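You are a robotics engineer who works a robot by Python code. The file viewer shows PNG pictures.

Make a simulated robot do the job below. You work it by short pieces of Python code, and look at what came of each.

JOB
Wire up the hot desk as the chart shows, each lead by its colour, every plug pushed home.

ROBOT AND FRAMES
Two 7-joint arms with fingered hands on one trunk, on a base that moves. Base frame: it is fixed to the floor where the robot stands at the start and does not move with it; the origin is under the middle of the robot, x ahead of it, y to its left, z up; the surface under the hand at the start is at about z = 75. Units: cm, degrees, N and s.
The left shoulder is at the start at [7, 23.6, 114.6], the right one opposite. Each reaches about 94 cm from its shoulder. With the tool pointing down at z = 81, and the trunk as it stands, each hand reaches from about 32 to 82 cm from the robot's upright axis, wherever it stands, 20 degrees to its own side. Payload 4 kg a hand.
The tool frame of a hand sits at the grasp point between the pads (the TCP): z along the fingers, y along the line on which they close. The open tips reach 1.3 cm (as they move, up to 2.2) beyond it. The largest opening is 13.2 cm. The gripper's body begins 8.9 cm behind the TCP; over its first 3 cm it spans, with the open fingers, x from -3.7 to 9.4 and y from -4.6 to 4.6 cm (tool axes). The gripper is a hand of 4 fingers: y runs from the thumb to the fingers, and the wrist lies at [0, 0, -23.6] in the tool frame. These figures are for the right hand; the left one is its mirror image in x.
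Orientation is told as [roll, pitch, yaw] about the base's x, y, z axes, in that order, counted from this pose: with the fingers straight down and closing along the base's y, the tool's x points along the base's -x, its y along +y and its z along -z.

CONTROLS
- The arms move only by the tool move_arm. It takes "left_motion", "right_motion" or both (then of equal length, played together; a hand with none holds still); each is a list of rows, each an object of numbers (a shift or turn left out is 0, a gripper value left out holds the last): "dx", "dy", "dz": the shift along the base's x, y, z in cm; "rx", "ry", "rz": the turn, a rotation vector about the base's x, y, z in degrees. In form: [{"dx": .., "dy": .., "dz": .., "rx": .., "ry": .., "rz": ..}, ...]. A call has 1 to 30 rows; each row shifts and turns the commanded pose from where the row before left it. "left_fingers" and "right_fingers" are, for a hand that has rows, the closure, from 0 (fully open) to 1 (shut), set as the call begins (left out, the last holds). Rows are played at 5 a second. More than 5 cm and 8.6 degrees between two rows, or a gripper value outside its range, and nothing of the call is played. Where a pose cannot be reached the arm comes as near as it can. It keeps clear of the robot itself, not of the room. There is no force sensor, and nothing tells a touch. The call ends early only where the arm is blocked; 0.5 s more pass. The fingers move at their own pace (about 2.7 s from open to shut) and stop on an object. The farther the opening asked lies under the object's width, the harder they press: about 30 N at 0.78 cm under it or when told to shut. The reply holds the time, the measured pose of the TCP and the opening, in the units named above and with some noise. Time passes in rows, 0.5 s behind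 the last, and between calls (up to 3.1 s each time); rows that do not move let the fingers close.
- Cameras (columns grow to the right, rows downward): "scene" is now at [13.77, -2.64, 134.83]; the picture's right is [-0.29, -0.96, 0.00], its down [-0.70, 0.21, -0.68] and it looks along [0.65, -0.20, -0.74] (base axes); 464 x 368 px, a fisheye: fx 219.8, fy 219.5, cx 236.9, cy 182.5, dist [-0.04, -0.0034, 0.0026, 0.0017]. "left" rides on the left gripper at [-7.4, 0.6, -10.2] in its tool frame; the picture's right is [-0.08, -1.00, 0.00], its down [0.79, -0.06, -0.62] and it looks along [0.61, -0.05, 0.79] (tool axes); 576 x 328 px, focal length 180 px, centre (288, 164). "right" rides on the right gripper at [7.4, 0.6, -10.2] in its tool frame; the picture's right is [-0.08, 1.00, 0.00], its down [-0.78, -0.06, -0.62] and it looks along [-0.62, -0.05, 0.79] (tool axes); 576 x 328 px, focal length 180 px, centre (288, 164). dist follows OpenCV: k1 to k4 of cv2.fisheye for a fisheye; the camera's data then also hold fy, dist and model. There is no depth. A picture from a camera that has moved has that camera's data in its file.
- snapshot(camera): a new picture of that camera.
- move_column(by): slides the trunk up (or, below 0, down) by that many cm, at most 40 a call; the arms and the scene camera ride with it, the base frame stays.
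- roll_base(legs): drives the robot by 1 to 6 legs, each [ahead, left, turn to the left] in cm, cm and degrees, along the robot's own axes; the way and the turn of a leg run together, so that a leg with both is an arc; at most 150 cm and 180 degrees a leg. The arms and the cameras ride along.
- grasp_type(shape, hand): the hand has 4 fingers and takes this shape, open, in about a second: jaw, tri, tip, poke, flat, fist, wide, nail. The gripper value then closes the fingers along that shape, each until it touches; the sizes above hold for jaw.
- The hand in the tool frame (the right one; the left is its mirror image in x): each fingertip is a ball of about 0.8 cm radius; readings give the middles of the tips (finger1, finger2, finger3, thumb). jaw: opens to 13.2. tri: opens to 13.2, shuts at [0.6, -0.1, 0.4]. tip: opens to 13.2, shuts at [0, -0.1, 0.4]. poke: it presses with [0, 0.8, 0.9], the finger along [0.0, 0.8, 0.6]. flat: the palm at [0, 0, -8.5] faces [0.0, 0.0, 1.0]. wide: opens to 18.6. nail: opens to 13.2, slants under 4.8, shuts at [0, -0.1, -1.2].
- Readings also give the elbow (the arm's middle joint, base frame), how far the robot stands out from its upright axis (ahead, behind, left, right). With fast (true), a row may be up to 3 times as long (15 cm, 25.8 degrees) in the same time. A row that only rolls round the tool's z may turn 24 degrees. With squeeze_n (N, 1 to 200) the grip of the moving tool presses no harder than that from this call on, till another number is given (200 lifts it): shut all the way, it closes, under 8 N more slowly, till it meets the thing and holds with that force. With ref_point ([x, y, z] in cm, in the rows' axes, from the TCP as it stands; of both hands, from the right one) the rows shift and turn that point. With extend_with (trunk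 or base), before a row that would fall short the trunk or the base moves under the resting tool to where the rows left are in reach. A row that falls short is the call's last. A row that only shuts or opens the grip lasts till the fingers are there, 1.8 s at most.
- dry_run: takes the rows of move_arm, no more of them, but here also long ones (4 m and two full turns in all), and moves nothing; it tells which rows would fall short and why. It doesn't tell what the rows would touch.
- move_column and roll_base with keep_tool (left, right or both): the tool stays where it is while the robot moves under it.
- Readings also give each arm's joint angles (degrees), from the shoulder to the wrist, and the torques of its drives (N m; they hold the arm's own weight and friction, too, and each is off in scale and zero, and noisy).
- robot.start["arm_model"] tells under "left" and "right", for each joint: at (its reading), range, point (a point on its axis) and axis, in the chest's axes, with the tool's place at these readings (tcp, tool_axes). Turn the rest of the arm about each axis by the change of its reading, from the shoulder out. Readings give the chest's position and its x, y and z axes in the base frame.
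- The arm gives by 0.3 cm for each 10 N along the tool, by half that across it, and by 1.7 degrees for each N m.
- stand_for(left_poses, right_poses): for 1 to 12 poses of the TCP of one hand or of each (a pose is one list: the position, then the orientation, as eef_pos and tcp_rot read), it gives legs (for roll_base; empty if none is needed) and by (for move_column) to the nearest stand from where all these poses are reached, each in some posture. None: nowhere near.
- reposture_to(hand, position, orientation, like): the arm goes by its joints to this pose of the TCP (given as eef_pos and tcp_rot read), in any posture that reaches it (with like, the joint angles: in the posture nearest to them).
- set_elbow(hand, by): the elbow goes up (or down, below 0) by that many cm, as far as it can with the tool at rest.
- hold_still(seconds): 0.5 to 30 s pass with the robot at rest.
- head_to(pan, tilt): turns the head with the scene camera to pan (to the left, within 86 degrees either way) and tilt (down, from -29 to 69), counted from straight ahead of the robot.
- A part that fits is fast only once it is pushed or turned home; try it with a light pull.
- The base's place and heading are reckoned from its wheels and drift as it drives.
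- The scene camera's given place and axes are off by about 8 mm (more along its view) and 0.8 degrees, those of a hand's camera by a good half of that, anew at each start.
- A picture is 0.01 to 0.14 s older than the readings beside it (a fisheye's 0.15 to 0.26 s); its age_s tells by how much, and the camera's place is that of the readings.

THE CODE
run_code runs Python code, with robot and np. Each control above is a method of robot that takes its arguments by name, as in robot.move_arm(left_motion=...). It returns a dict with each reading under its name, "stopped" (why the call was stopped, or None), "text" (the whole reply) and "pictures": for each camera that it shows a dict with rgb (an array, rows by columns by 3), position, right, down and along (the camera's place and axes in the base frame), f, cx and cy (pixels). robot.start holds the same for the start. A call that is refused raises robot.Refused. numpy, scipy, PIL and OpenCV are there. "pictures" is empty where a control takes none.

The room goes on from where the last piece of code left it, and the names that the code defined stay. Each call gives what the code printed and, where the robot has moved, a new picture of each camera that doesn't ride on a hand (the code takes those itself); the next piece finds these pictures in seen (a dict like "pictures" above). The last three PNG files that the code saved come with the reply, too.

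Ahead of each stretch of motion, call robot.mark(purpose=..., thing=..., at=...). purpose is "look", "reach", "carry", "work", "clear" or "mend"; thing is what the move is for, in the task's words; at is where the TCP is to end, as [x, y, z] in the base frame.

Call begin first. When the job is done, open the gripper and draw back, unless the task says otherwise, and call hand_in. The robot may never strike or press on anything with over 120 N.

Request:
begin()

```text
The code runs in /workdir/runs/start0.
clock: 0.0
left_eef_pos: [62.26, 11.86, 111.29]
left_tcp_rot: [0.1, 0.1, 0.0]
left_grip_width: 13.17
left_shape: jaw
left_fingertips: [[-2.41, 7.4, 0.58], [-0.03, 7.35, 0.49], [2.33, 7.38, 0.44], [0.06, -7.62, 0.36]]
left_joint angles: [135.0, -0.5, -138.3, 56.5, -83.2, 62.0, -140.0]
left_joint torques: [22.27, 1.48, 5.03, -4.57, 0.25, -0.06, 0.17]
left_elbow: [33.06, 21.0, 137.35]
right_eef_pos: [47.57, -29.42, 108.85]
right_tcp_rot: [0.0, 0.1, 0.0]
right_grip_width: 13.2
right_shape: jaw
right_fingertips: [[2.26, 7.44, 0.48], [0.02, 7.4, 0.55], [-2.24, 7.37, 0.56], [0.0, -7.51, 0.42]]
right_joint angles: [-19.1, 146.4, 32.9, 107.6, -69.5, 48.7, 53.7]
right_joint torques: [12.96, 7.42, 5.89, -6.92, 0.09, -0.13, -0.11]
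right_elbow: [19.18, -41.41, 141.96]
trunk travel left (down, up): [-62.5, 31.5]
robot x, y, heading: [-0.29, 0.33, -0.0]
stands out: [72.3, 28.8, 30.4, 49.8]
chest position: [0.41, -0.1, 114.47]
chest axes: [[1.0, 0.0, -0.0035], [0.0, 1.0, 0.0009], [0.0035, -0.0009, 1.0]]
head pan, tilt: [-16.9, 47.1]
at 0 s; pictures: scene
```

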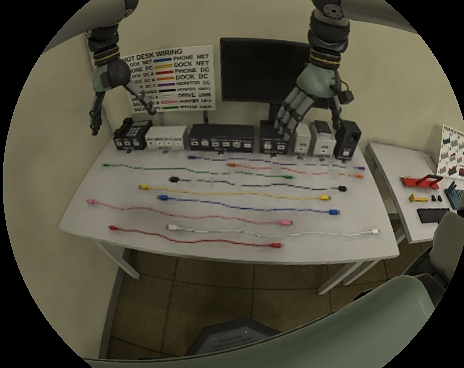

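```python
from PIL import Image
import cv2, json
print(robot.start.keys())
for k,v in robot.start.items():
    if k not in ('pictures','text'): print(k, v)
P={}
for c in ['scene','left','right']:
    r=robot.snapshot(camera=c)
    p=r['pictures'][c]; P[c]=p
    print(c,{k:v for k,v in p.items() if k!='rgb'})
    im=Image.fromarray(p['rgb']); im=im.resize((im.width*3,im.height*3),Image.LANCZOS); im.save(f'{c}.png')
```

```text
dict_keys(['stopped', 'text', 'clock', 'left_eef_pos', 'left_tcp_rot', 'left_grip_width', 'left_shape', 'left_fingertips', 'left_joint angles', 'left_joint torques', 'left_elbow', 'right_eef_pos', 'right_tcp_rot', 'right_grip_width', 'right_shape', 'right_fingertips', 'right_joint angles', 'right_joint torques', 'right_elbow', 'trunk travel left (down, up)', 'robot x, y, heading', 'stands out', 'chest position', 'chest axes', 'head pan, tilt', 'pictures', 'arm_model'])
stopped None
clock 0.0
left_eef_pos [62.26, 11.86, 111.29]
left_tcp_rot [0.1, 0.1, 0.0]
left_grip_width 13.17
left_shape jaw
left_fingertips [[-2.41, 7.4, 0.58], [-0.03, 7.35, 0.49], [2.33, 7.38, 0.44], [0.06, -7.62, 0.36]]
left_joint angles [135.0, -0.5, -138.3, 56.5, -83.2, 62.0, -140.0]
left_joint torques [22.27, 1.48, 5.03, -4.57, 0.25, -0.06, 0.17]
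left_elbow [33.06, 21.0, 137.35]
right_eef_pos [47.57, -29.42, 108.85]
right_tcp_rot [0.0, 0.1, 0.0]
right_grip_width 13.2
right_shape jaw
right_fingertips [[2.26, 7.44, 0.48], [0.02, 7.4, 0.55], [-2.24, 7.37, 0.56], [0.0, -7.51, 0.42]]
right_joint angles [-19.1, 146.4, 32.9, 107.6, -69.5, 48.7, 53.7]
right_joint torques [12.96, 7.42, 5.89, -6.92, 0.09, -0.13, -0.11]
right_elbow [19.18, -41.41, 141.96]
trunk travel left (down, up) [-62.5, 31.5]
robot x, y, heading [-0.29, 0.33, -0.0]
stands out [72.3, 28.8, 30.4, 49.8]
chest position [0.41, -0.1, 114.47]
chest axes [[1.0, 0.0, -0.0035], [0.0, 1.0, 0.0009], [0.0035, -0.0009, 1.0]]
head pan, tilt [-16.9, 47.1]
arm_model {'left': {'at': [135.01, -0.46, -138.35, 56.52, -83.22, 61.96, -139.99], 'range': [[-66.0, 170.0], [-23.0, 147.0], [-147.0, 147.0], [2.0, 144.0], [-84.0, 84.0], [-115.0, 115.0], [-172.0, 172.0]], 'point': [[6.6, 16.33, 0.04], [6.6, 23.65, 0.03], [13.94, 23.58, 7.43], [32.72, 21.31, 23.02], [56.84, 6.79, 24.39], [61.32, 12.09, 20.72], [61.35, 12.09, 15.22]], 'axis': [[0.0, -1.0, 0.0009], [-0.7098, 0.0006, 0.7044], [-0.7044, 0.0074, -0.7098], [0.4759, 0.7468, -0.4646], [-0.2971, -0.3607, -0.8841], [-0.7658, 0.6431, -0.005], [-0.0059, 0.0008, 1.0]], 'slides': [False, False, False, False, False, False, False], 'tcp': [61.46, 12.07, -2.91], 'tool_axes': [[-1.0, 0.0002, -0.0059], [0.0002, 1.0, -0.0008], [0.0059, -0.0008, -1.0]]}, 'right': {'at': [-19.14, 146.38, 32.94, 107.6, -69.52, 48.69, 53.69], 'range': [[-66.0, 170.0], [-23.0, 147.0], [-147.0, 147.0], [2.0, 144.0], [-84.0, 84.0], [-115.0, 115.0], [-172.0, 172.0]], 'point': [[6.6, -16.12, 0.07], [6.6, -23.45, 0.07], [9.41, -29.21, 8.29], [18.78, -41.23, 27.49], [41.96, -25.68, 23.5], [46.74, -29.18, 18.35], [46.77, -29.19, 12.85]], 'axis': [[0.0, -1.0, 0.0009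], [-0.9459, 0.0003, 0.3245], [0.2702, -0.553, 0.7882], [-0.3635, 0.6994, 0.6154], [0.5271, -0.3902, 0.7549], [0.5924, 0.8056, 0.0027], [0.0062, -0.0011, -1.0]], 'slides': [False, False, False, False, False, False, False], 'tcp': [46.88, -29.21, -5.28], 'tool_axes': [[-1.0, 0.0003, -0.0062], [0.0004, 1.0, -0.0011], [0.0062, -0.0011, -1.0]]}}
scene {'position': array([ 13.77,  -2.64, 134.83]), 'right': array([-2.902e-01, -9.570e-01,  2.000e-04]), 'down': array([-0.7035,  0.2132, -0.6779]), 'along': array([ 0.6487, -0.1968, -0.7351]), 'f': 219.8, 'cx': 236.9, 'cy': 182.5, 'fy': 219.5, 'dist': array([-0.04  , -0.0034,  0.0026,  0.0017]), 'model': 'fisheye', 'age_s': 0.21}
left {'position': array([ 69.69,  12.47, 121.4 ]), 'right': array([ 0.0777, -0.997 , -0.0011]), 'down': array([-0.7839, -0.0618,  0.6179]), 'along': array([-0.616 , -0.0471, -0.7863]), 'f': 180.0, 'cx': 288.0, 'cy': 164.0, 'age_s': 0.032}
right {'position': array([ 40.28, -28.9 , 119.06]), 'right': array([0.0764, 0.9971, 0.0012]), 'down': array([ 0.7849, -0.0609,  0.6166]), 'along': array([ 0.6149, -0.0461, -0.7873]), 'f': 180.0, 'cx': 288.0, 'cy': 164.0, 'age_s': 0.033}
at 0 s; pictures: scene.png, left.png, right.png
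```

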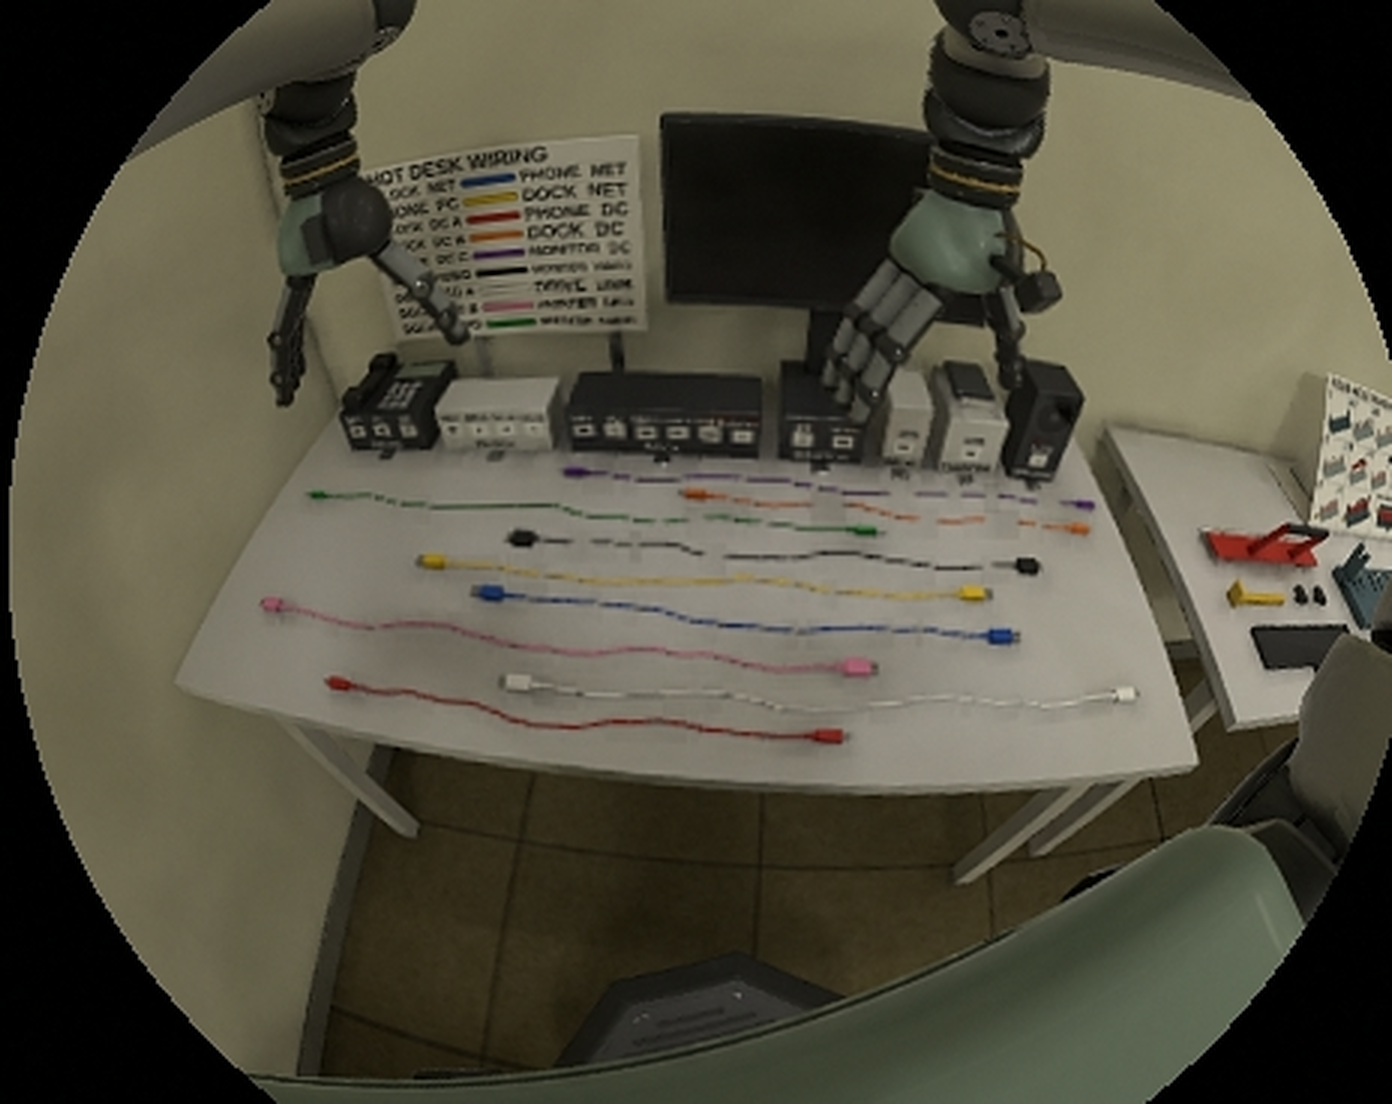

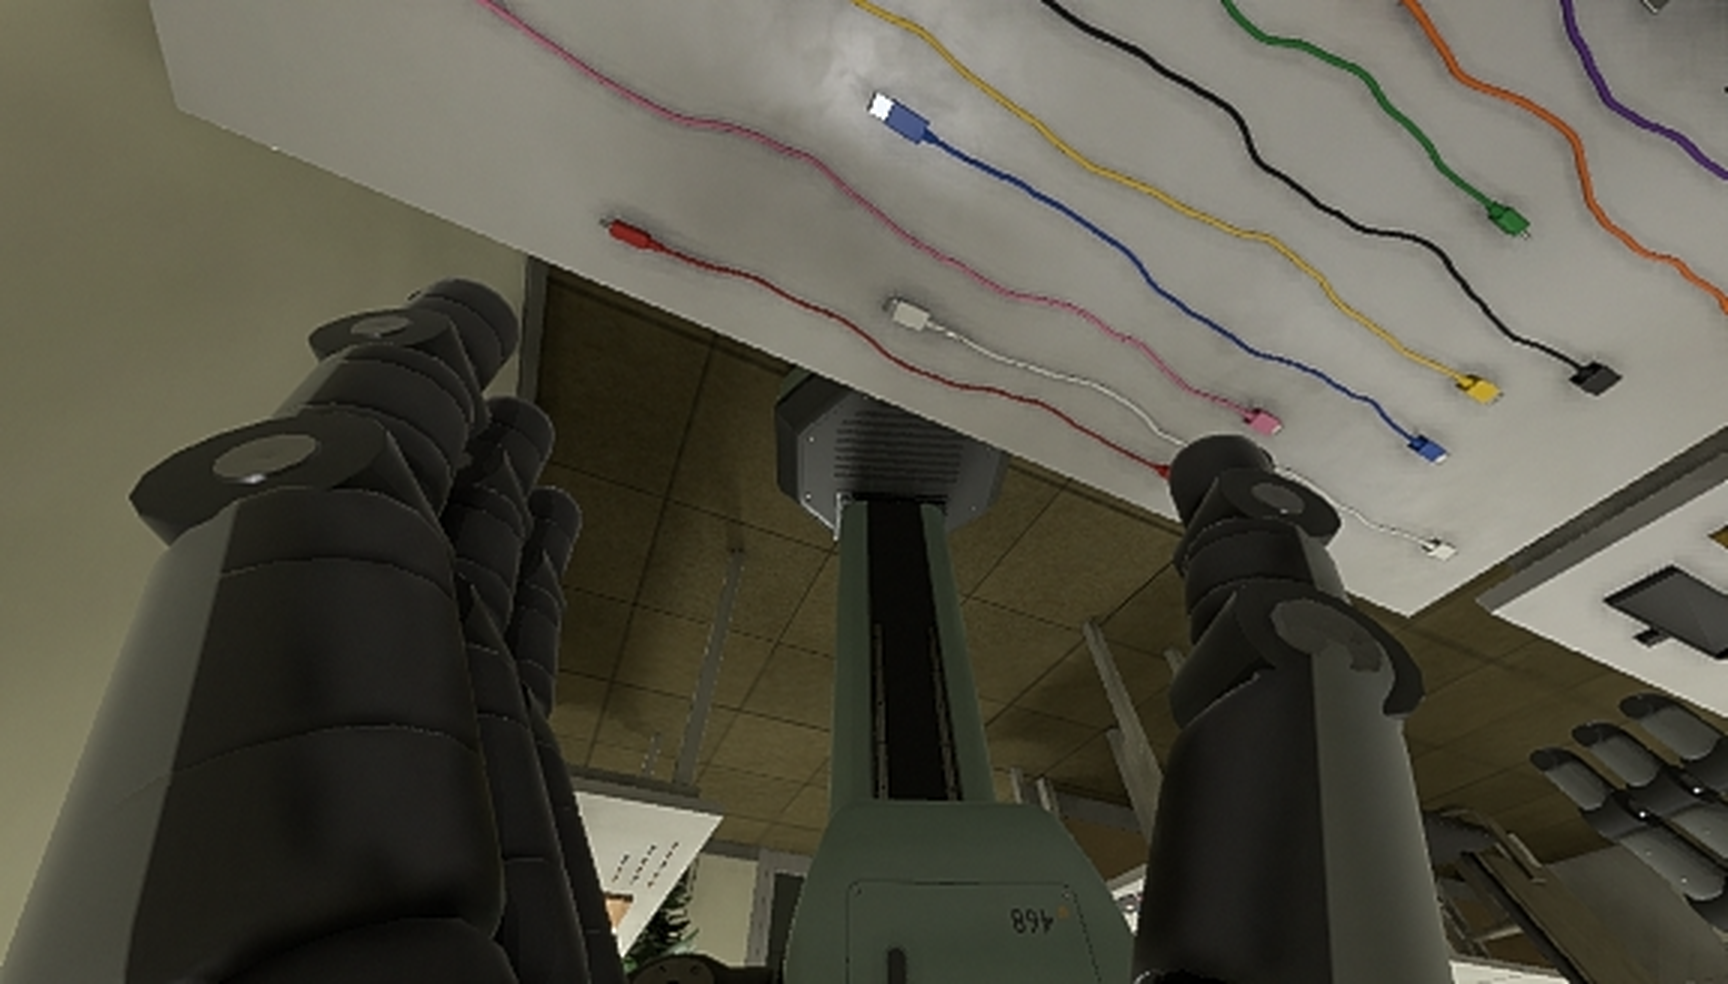

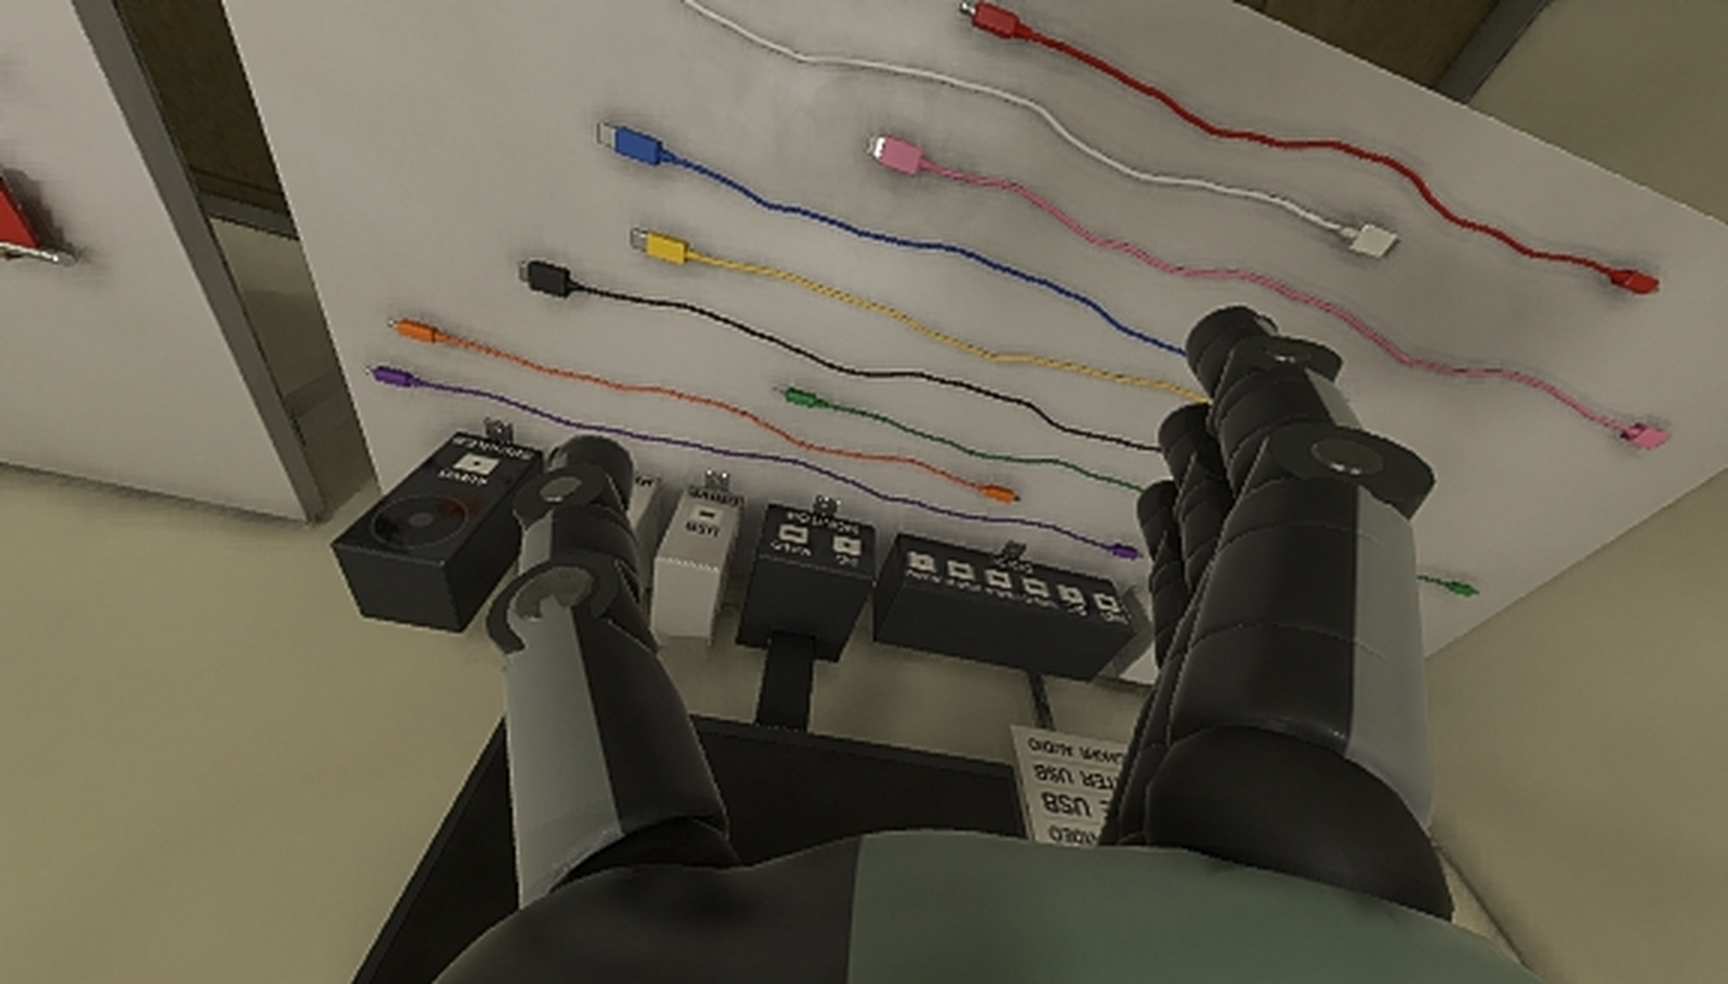

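```python
from scipy.spatial.transform import Rotation as Rot
import time
def snap(c,n=1):
    acc=None; ps=[]
    for i in range(n):
        p=robot.snapshot(camera=c)['pictures'][c]
        ps.append(p)
        acc=p['rgb'].astype(float) if acc is None else acc+p['rgb']
    q=dict(p); q['rgb']=acc/n
    for k in ['position','right','down','along']:
        q[k]=np.mean([x[k] for x in ps],axis=0)
    return q
def camR(p):
    M=np.array([p['right'],p['down'],p['along']]).T
    u,s,vt=np.linalg.svd(M); return u@vt
def ray(p,u,v):
    x=(u-p['cx'])/p['f']; y=(v-p['cy'])/p.get('fy',p['f'])
    if p.get('model')=='fisheye':
        td=np.hypot(x,y); k=p['dist']; t=td
        for _ in range(20):
            t=td/(1+k[0]*t**2+k[1]*t**4+k[2]*t**6+k[3]*t**8)
        s=np.sin(t)/max(td,1e-9); d=np.array([x*s,y*s,np.cos(t)])
    else:
        d=np.array([x,y,1.]); d/=np.linalg.norm(d)
    return camR(p)@d
def proj(p,X):
    X=np.asarray(X,float)
    c=(X-p['position'])@camR(p)
    if p.get('model')=='fisheye':
        r=np.hypot(c[...,0],c[...,1]); t=np.arctan2(r,c[...,2]); k=p['dist']
        td=t*(1+k[0]*t**2+k[1]*t**4+k[2]*t**6+k[3]*t**8)
        s=td/np.maximum(r,1e-9)
        return np.stack([p['cx']+p['f']*c[...,0]*s,p['cy']+p['fy']*c[...,1]*s],-1)
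    return np.stack([p['cx']+p['f']*c[...,0]/c[...,2],p['cy']+p['f']*c[...,1]/c[...,2]],-1)
def onz(p,u,v,z=75):
    d=ray(p,u,v); return p['position']+d*(z-p['position'][2])/d[2]
def show(img,name,box=None,s=3,gain=1.,rot=False,gamma=1.):
    a=img['rgb'] if isinstance(img,dict) else img
    a=np.clip(255*(np.clip(a*gain,0,255)/255.)**gamma,0,255).astype(np.uint8)
    if box: a=a[box[1]:box[3],box[0]:box[2]]
    a=cv2.resize(a,None,fx=s,fy=s,interpolation=cv2.INTER_CUBIC)
    if rot: a=a[::-1,::-1]
    Image.fromarray(np.ascontiguousarray(a)).save(name)
S0=snap('scene',12); L0=snap('left',8); R0=snap('right',8)
show(S0,'a.png',(105,35,235,160),10,1.4)
show(S0,'b.png',(100,105,375,185),6,1.4)
show(R0,'c.png',(100,125,400,290),6,1.4,rot=True)
for n,(u,v) in dict(FL=(177/3,683/3),FR=(1197/3,765/3),phoneL=(349/3,449/3),spkR=(1055/3,481/3)).items(): print(n,onz(S0,u,v))
```

```text
FL [63.59652045 58.08147179 75.        ]
FR [ 16.24934606 -63.62925821  75.        ]
phoneL [105.64343274  32.79670676  75.        ]
spkR [ 64.5298781  -73.71303185  75.        ]
at 0 s; pictures: a.png, b.png, c.png
```

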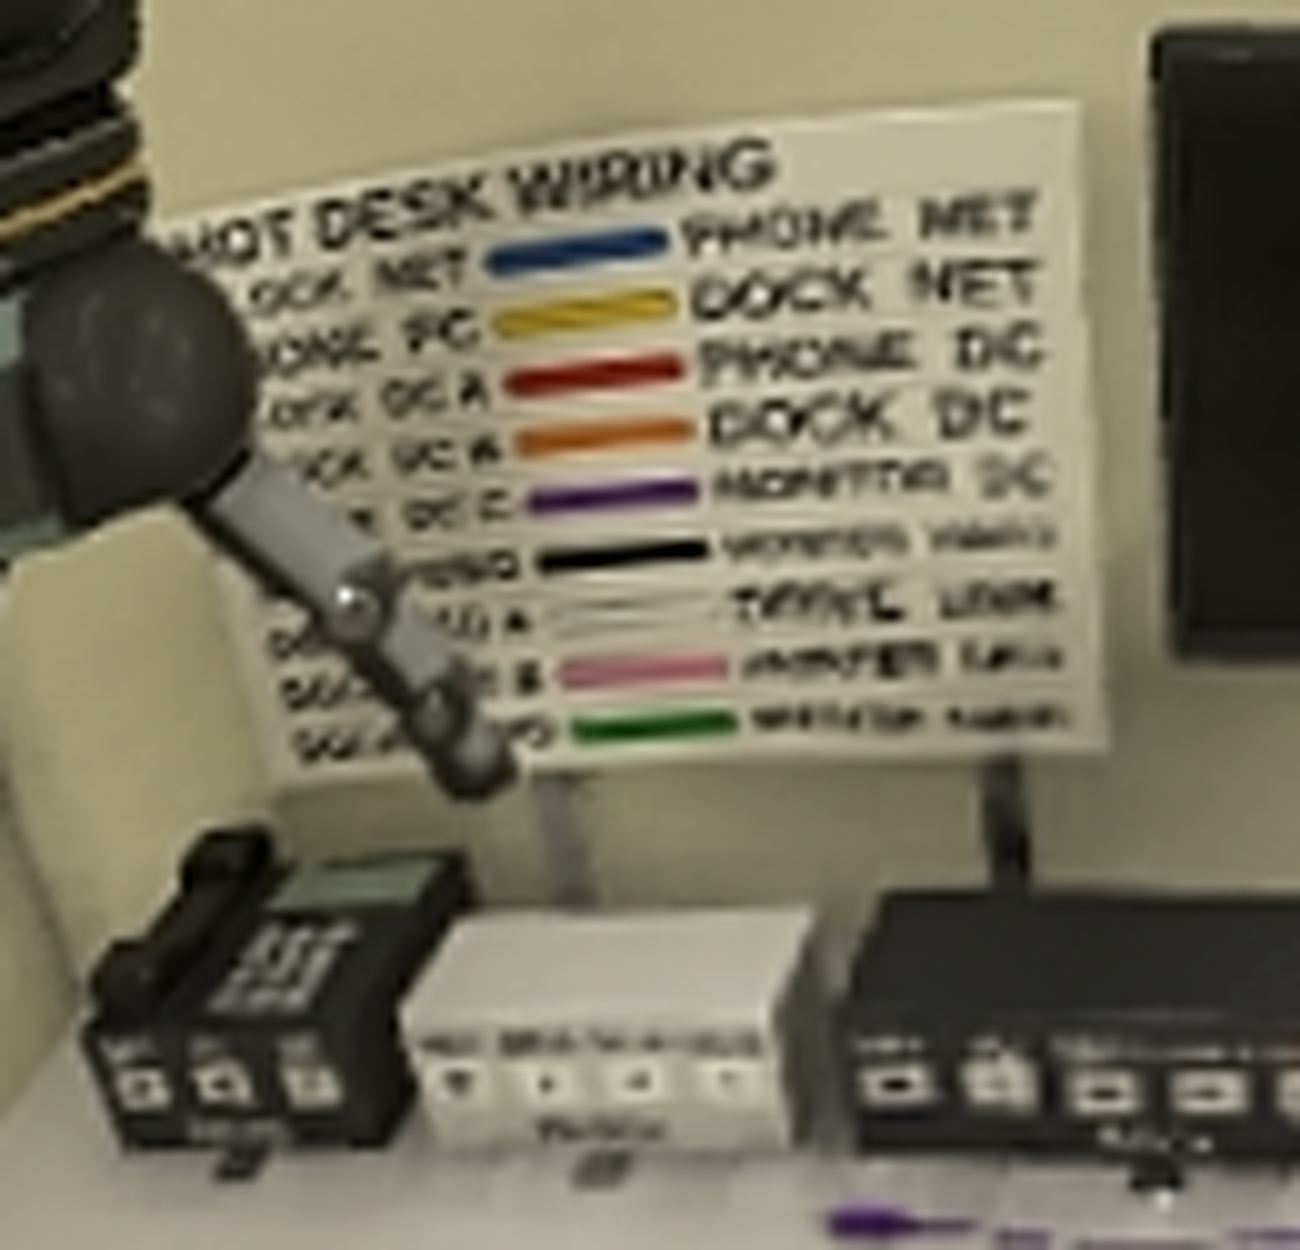

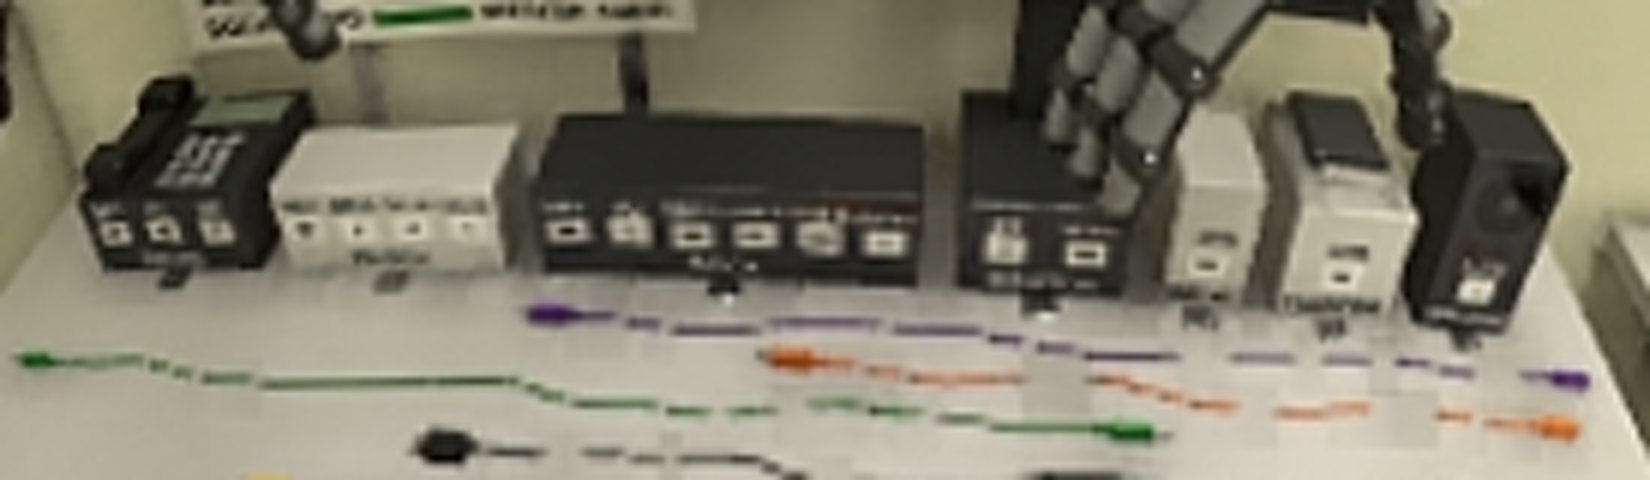

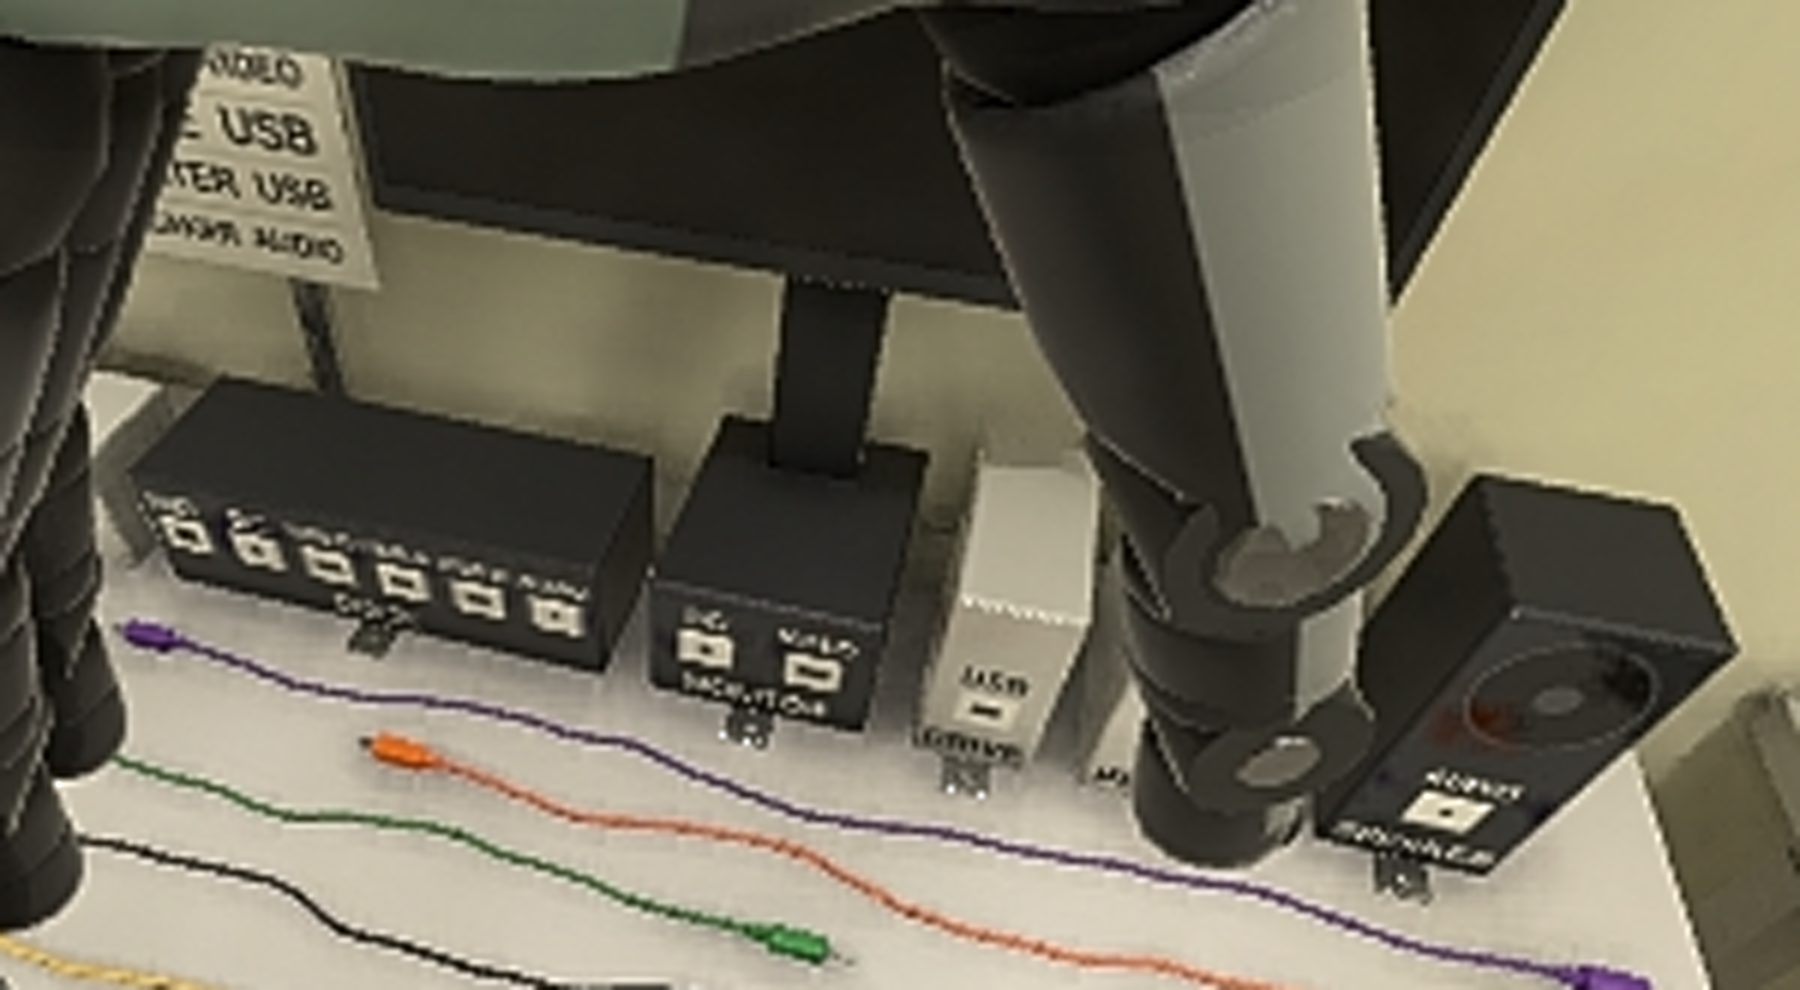

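```python
TH=np.radians(-21.3)
DR=np.array([[np.cos(TH),-np.sin(TH),0],[np.sin(TH),np.cos(TH),0],[0,0,1]]); DO=np.zeros(3)
def d2b(X): return np.asarray(X,float)@DR.T+DO
def b2d(X): return (np.asarray(X,float)-DO)@DR
def topview(p,u0,u1,v0,v1,z=75.6,s=12,grid=10,gain=1.3):
    U,V=np.meshgrid(u1-np.arange(int((u1-u0)*s))/s,v1-np.arange(int((v1-v0)*s))/s,indexing='ij')
    X=d2b(np.stack([U,V,np.full_like(U,z)],-1)); uv=proj(p,X).astype(np.float32)
    c=(X-p['position'])@camR(p)
    a=cv2.remap(p['rgb'].astype(np.float32),uv[...,0],uv[...,1],cv2.INTER_CUBIC)
    if p.get('model')!='fisheye': a[c[...,2]<=0]=0
    a=np.ascontiguousarray(np.clip(a*gain,0,255).astype(np.uint8))
    if grid:
        for u in np.arange(np.ceil(u0/grid)*grid,u1,grid):
            y=int(round((u1-u)*s)); a[y,::4]=(0,255,255); cv2.putText(a,f'{u:g}',(0,y),0,0.5,(255,0,0),1)
        for v in np.arange(np.ceil(v0/grid)*grid,v1,grid):
            x=int(round((v1-v)*s)); a[::4,min(x,a.shape[1]-1)]=(0,255,255); cv2.putText(a,f'{v:g}',(x,12),0,0.5,(255,0,0),1)
    return a
Image.fromarray(topview(S0,33,95,-58,82)).save('a.png')
Image.fromarray(topview(R0,33,95,-58,82)).save('b.png')
Image.fromarray(topview(L0,33,95,-58,82)).save('c.png')
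r=robot.snapshot(camera='left'); print(r['text'])
```

```text
taken
at 0 s; pictures: a.png, b.png, c.png
```

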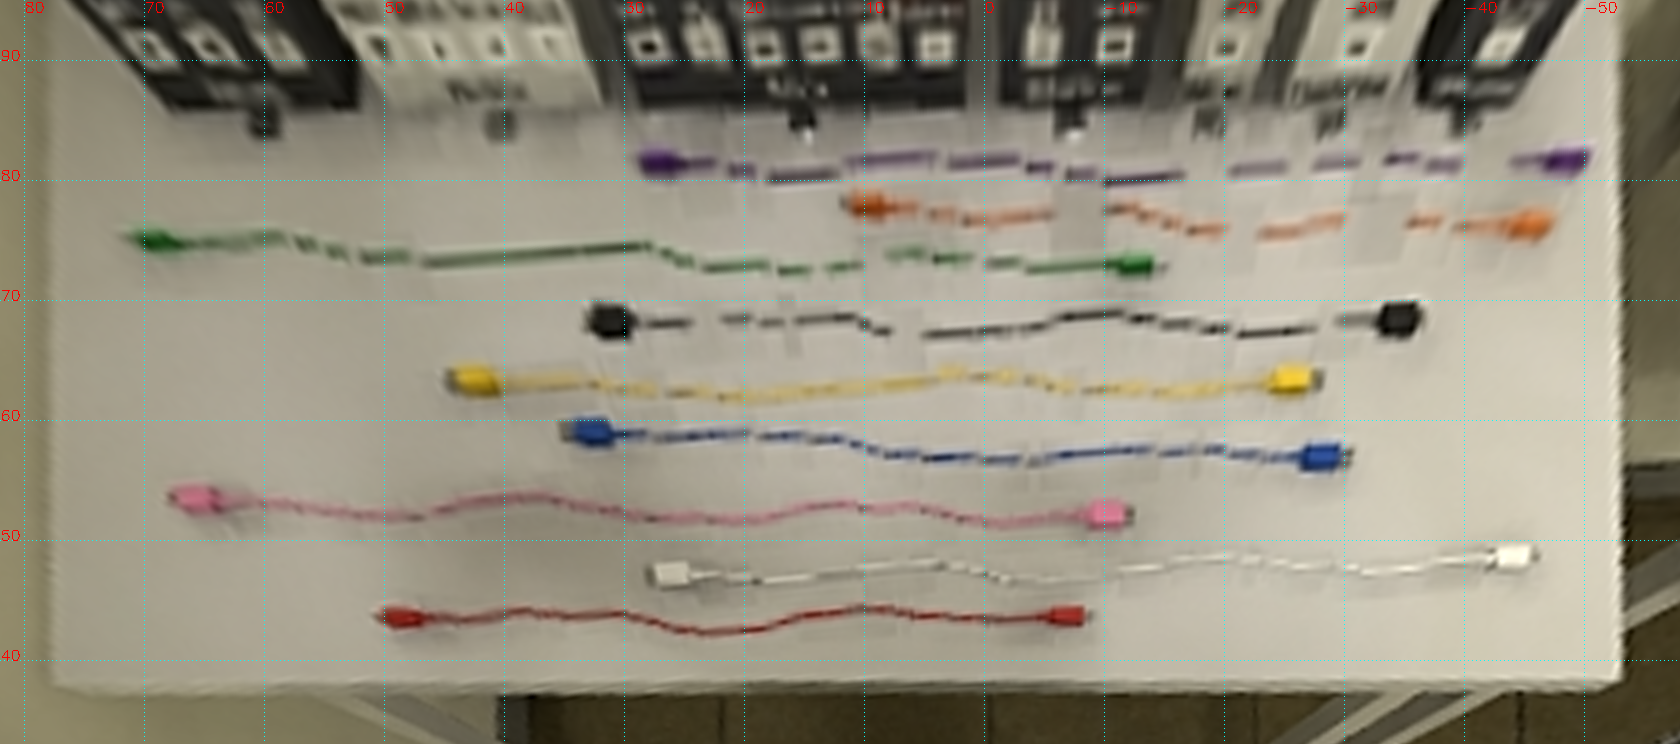

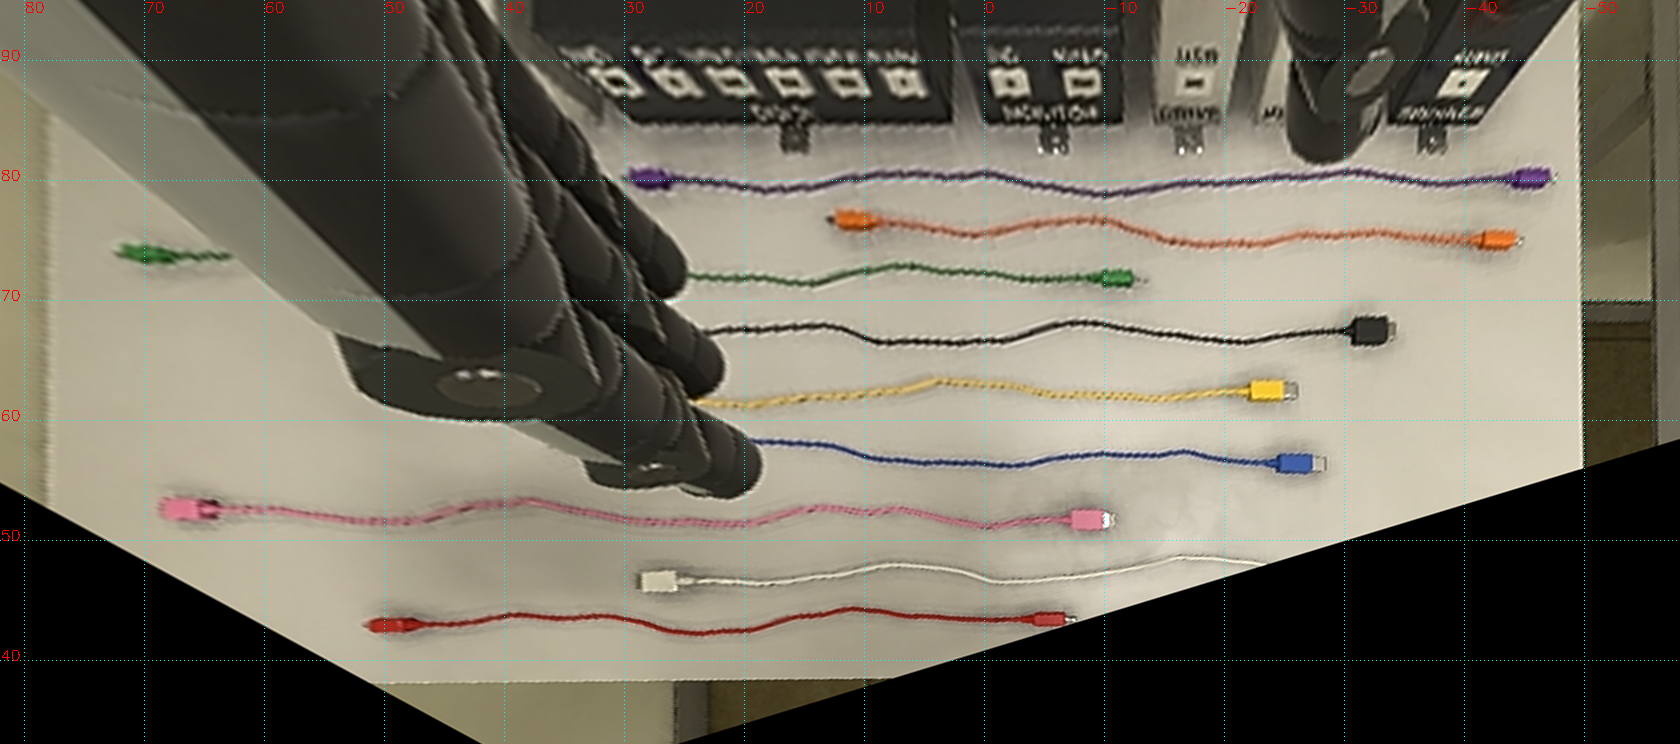

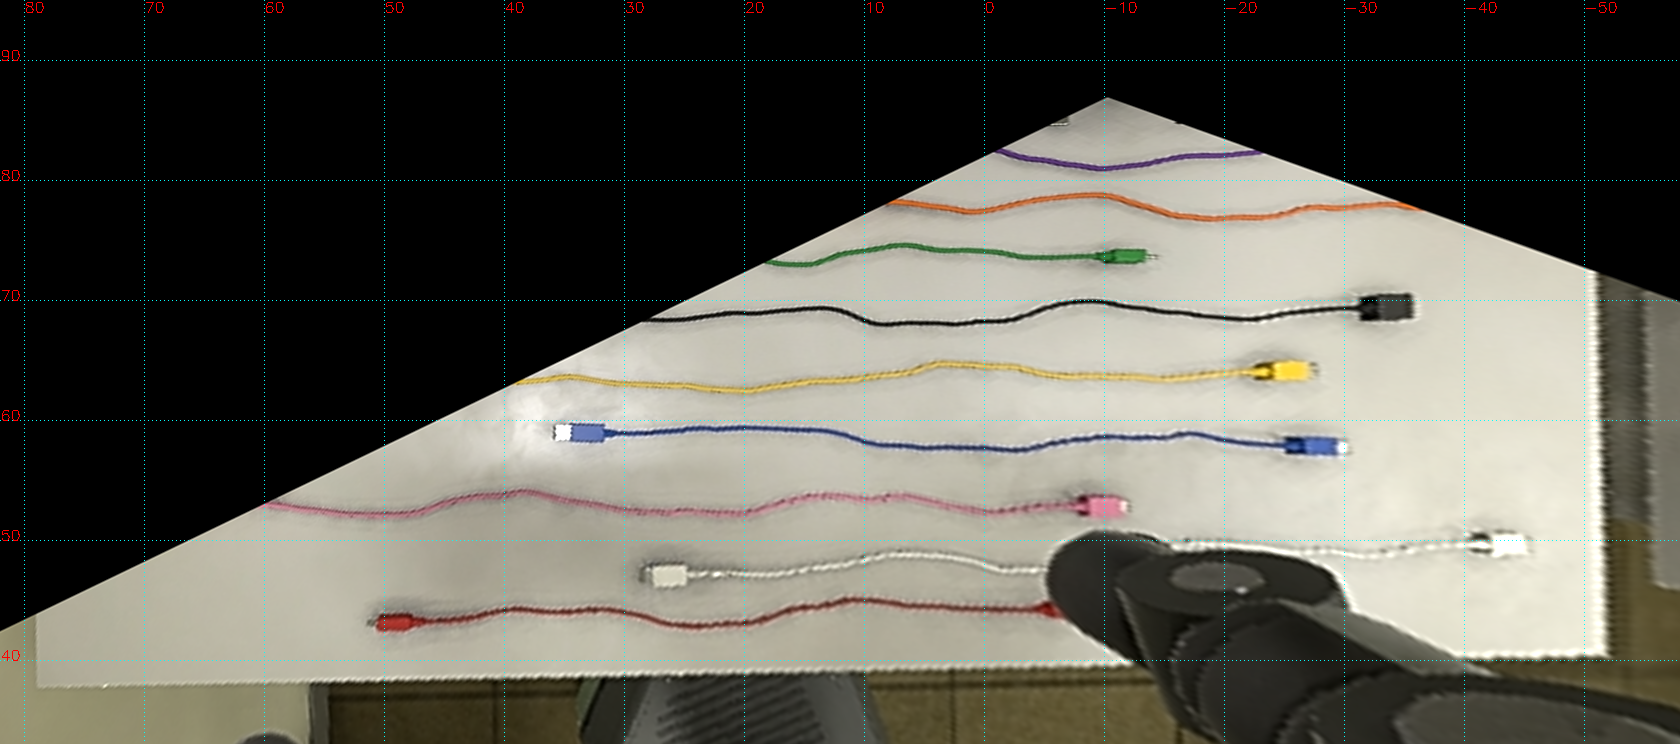

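```python
print(r.keys())
AM=robot.start['arm_model']
def fk(h,q,full=False):
    m=AM[h]; R=np.eye(3); t=np.zeros(3); pts=[]; axs=[]
    for i in range(7):
        a=np.array(m['axis'][i]); a=a/np.linalg.norm(a); p=np.array(m['point'][i])
        pts.append(R@p+t); axs.append(R@a)
        Ri=Rot.from_rotvec(a*np.radians(q[i]-m['at'][i])).as_matrix()
        t=t+R@(p-Ri@p); R=R@Ri
    T=np.array(m['tool_axes']).T
    P_=R@np.array(m['tcp'])+t; Rt=R@T
    return (P_,Rt,np.array(pts),np.array(axs)) if full else (P_,Rt)
for h in ['left','right']:
    for q in [np.zeros(7),[0,0,0,90,0,0,0]]:
        P_,Rt,pts,axs=fk(h,q,True); print(h,q,P_.round(1),'\n',Rt.T.round(2),'\n',pts.round(1),'\n',axs.round(2))
# walls etc
for n,(u,v,z) in dict(sk1=(390/3,748/3,0),sk2=(322/3,1070/3,0),legL=(410/3,835/3,0),legR=(962/3,882/3,0),base=(735/3,953/3,20)).items(): print(n,b2d(onz(S0,u,v,z)).round(1))
def tri(obs):
    A=np.zeros((3,3)); b=np.zeros(3)
    for p,u,v in obs:
        d=ray(p,u,v); M=np.eye(3)-np.outer(d,d); A+=M; b+=M@p['position']
    return np.linalg.solve(A,b)
print('chart BR',b2d(tri([(S0,647/3,329/3),(R0,1012/3,727/3)])))
print('mon stand top',b2d(tri([(S0,808/3,312/3),(R0,806/3,728/3)])))
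print('spk top FR',b2d(tri([(S0,1083/3,398/3),(R0,332/3,545/3)])))
print('dock top FR',b2d(tri([(S0,761/3,407/3),(R0,876/3,565/3)])))
print('dock top BR',b2d(tri([(S0,761/3,377/3),(R0,873/3,640/3)])))
```

```text
dict_keys(['stopped', 'text', 'taken', 'pictures'])
left [0. 0. 0. 0. 0. 0. 0.] [  6.9  23.6 -94.2] 
 [[ 0.  1. -0.]
 [ 1. -0.  0.]
 [ 0. -0. -1.]] 
 [[  6.6  16.3   0. ]
 [  6.6  23.7   0. ]
 [  6.6  23.6 -10.4]
 [  9.9  23.6 -34.7]
 [  6.8  23.6 -62.7]
 [  6.9  23.6 -70.6]
 [  6.9  23.6 -76.1]] 
 [[ 0. -1.  0.]
 [ 1. -0.  0.]
 [-0.  0.  1.]
 [-0. -1.  0.]
 [ 1.  0.  0.]
 [-0. -1.  0.]
 [-0.  0.  1.]]
left [0, 0, 0, 90, 0, 0, 0] [ 69.4  23.6 -37.6] 
 [[-0.  1. -0.]
 [-0.  0.  1.]
 [ 1.  0.  0.]] 
 [[  6.6  16.3   0. ]
 [  6.6  23.7   0. ]
 [  6.6  23.6 -10.4]
 [  9.9  23.6 -34.7]
 [ 37.9  23.6 -37.7]
 [ 45.7  23.6 -37.7]
 [ 51.2  23.6 -37.7]] 
 [[ 0. -1.  0.]
 [ 1. -0.  0.]
 [-0.  0.  1.]
 [-0. -1.  0.]
 [-0.  0.  1.]
 [ 0. -1.  0.]
 [-1. -0. -0.]]
right [0. 0. 0. 0. 0. 0. 0.] [  6.9 -23.5 -94.2] 
 [[-0.  1. -0.]
 [ 1.  0.  0.]
 [ 0. -0. -1.]] 
 [[  6.6 -16.1   0.1]
 [  6.6 -23.4   0.1]
 [  6.6 -23.5 -10.4]
 [  9.9 -23.5 -34.7]
 [  6.8 -23.5 -62.7]
 [  6.9 -23.5 -70.5]
 [  6.9 -23.5 -76. ]] 
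 [[ 0. -1.  0.]
 [-1.  0. -0.]
 [ 0. -0. -1.]
 [ 0. -1.  0.]
 [-1. -0. -0.]
 [ 0. -1.  0.]
 [ 0. -0. -1.]]
right [0, 0, 0, 90, 0, 0, 0] [ 69.4 -23.5 -37.6] 
 [[-0.  1. -0.]
 [-0.  0.  1.]
 [ 1.  0.  0.]] 
 [[  6.6 -16.1   0.1]
 [  6.6 -23.4   0.1]
 [  6.6 -23.5 -10.4]
 [  9.9 -23.5 -34.7]
 [ 37.9 -23.5 -37.7]
 [ 45.7 -23.5 -37.7]
 [ 51.2 -23.5 -37.6]] 
 [[ 0. -1.  0.]
 [-1.  0. -0.]
 [ 0. -0. -1.]
 [ 0. -1.  0.]
 [ 0. -0. -1.]
 [ 0. -1.  0.]
 [ 1.  0.  0.]]
sk1 [66.1 84.2  0. ]
sk2 [-17.6  82.    0. ]
legL [45.5 72.3  0. ]
legR [ 45.5 -48.5   0. ]
base [27.8 -0.5 20. ]
chart BR [94.33038394 17.61027907 90.81901408]
mon stand top [91.43976084 -4.15188771 95.90265577]
spk top FR [ 85.76673565 -42.63882577  90.79532632]
dock top FR [83.40279099  0.45674208 84.58685486]
dock top BR [90.20794285  1.54015521 86.31032702]
at 0 s; pictures: none, as the robot has not moved
```

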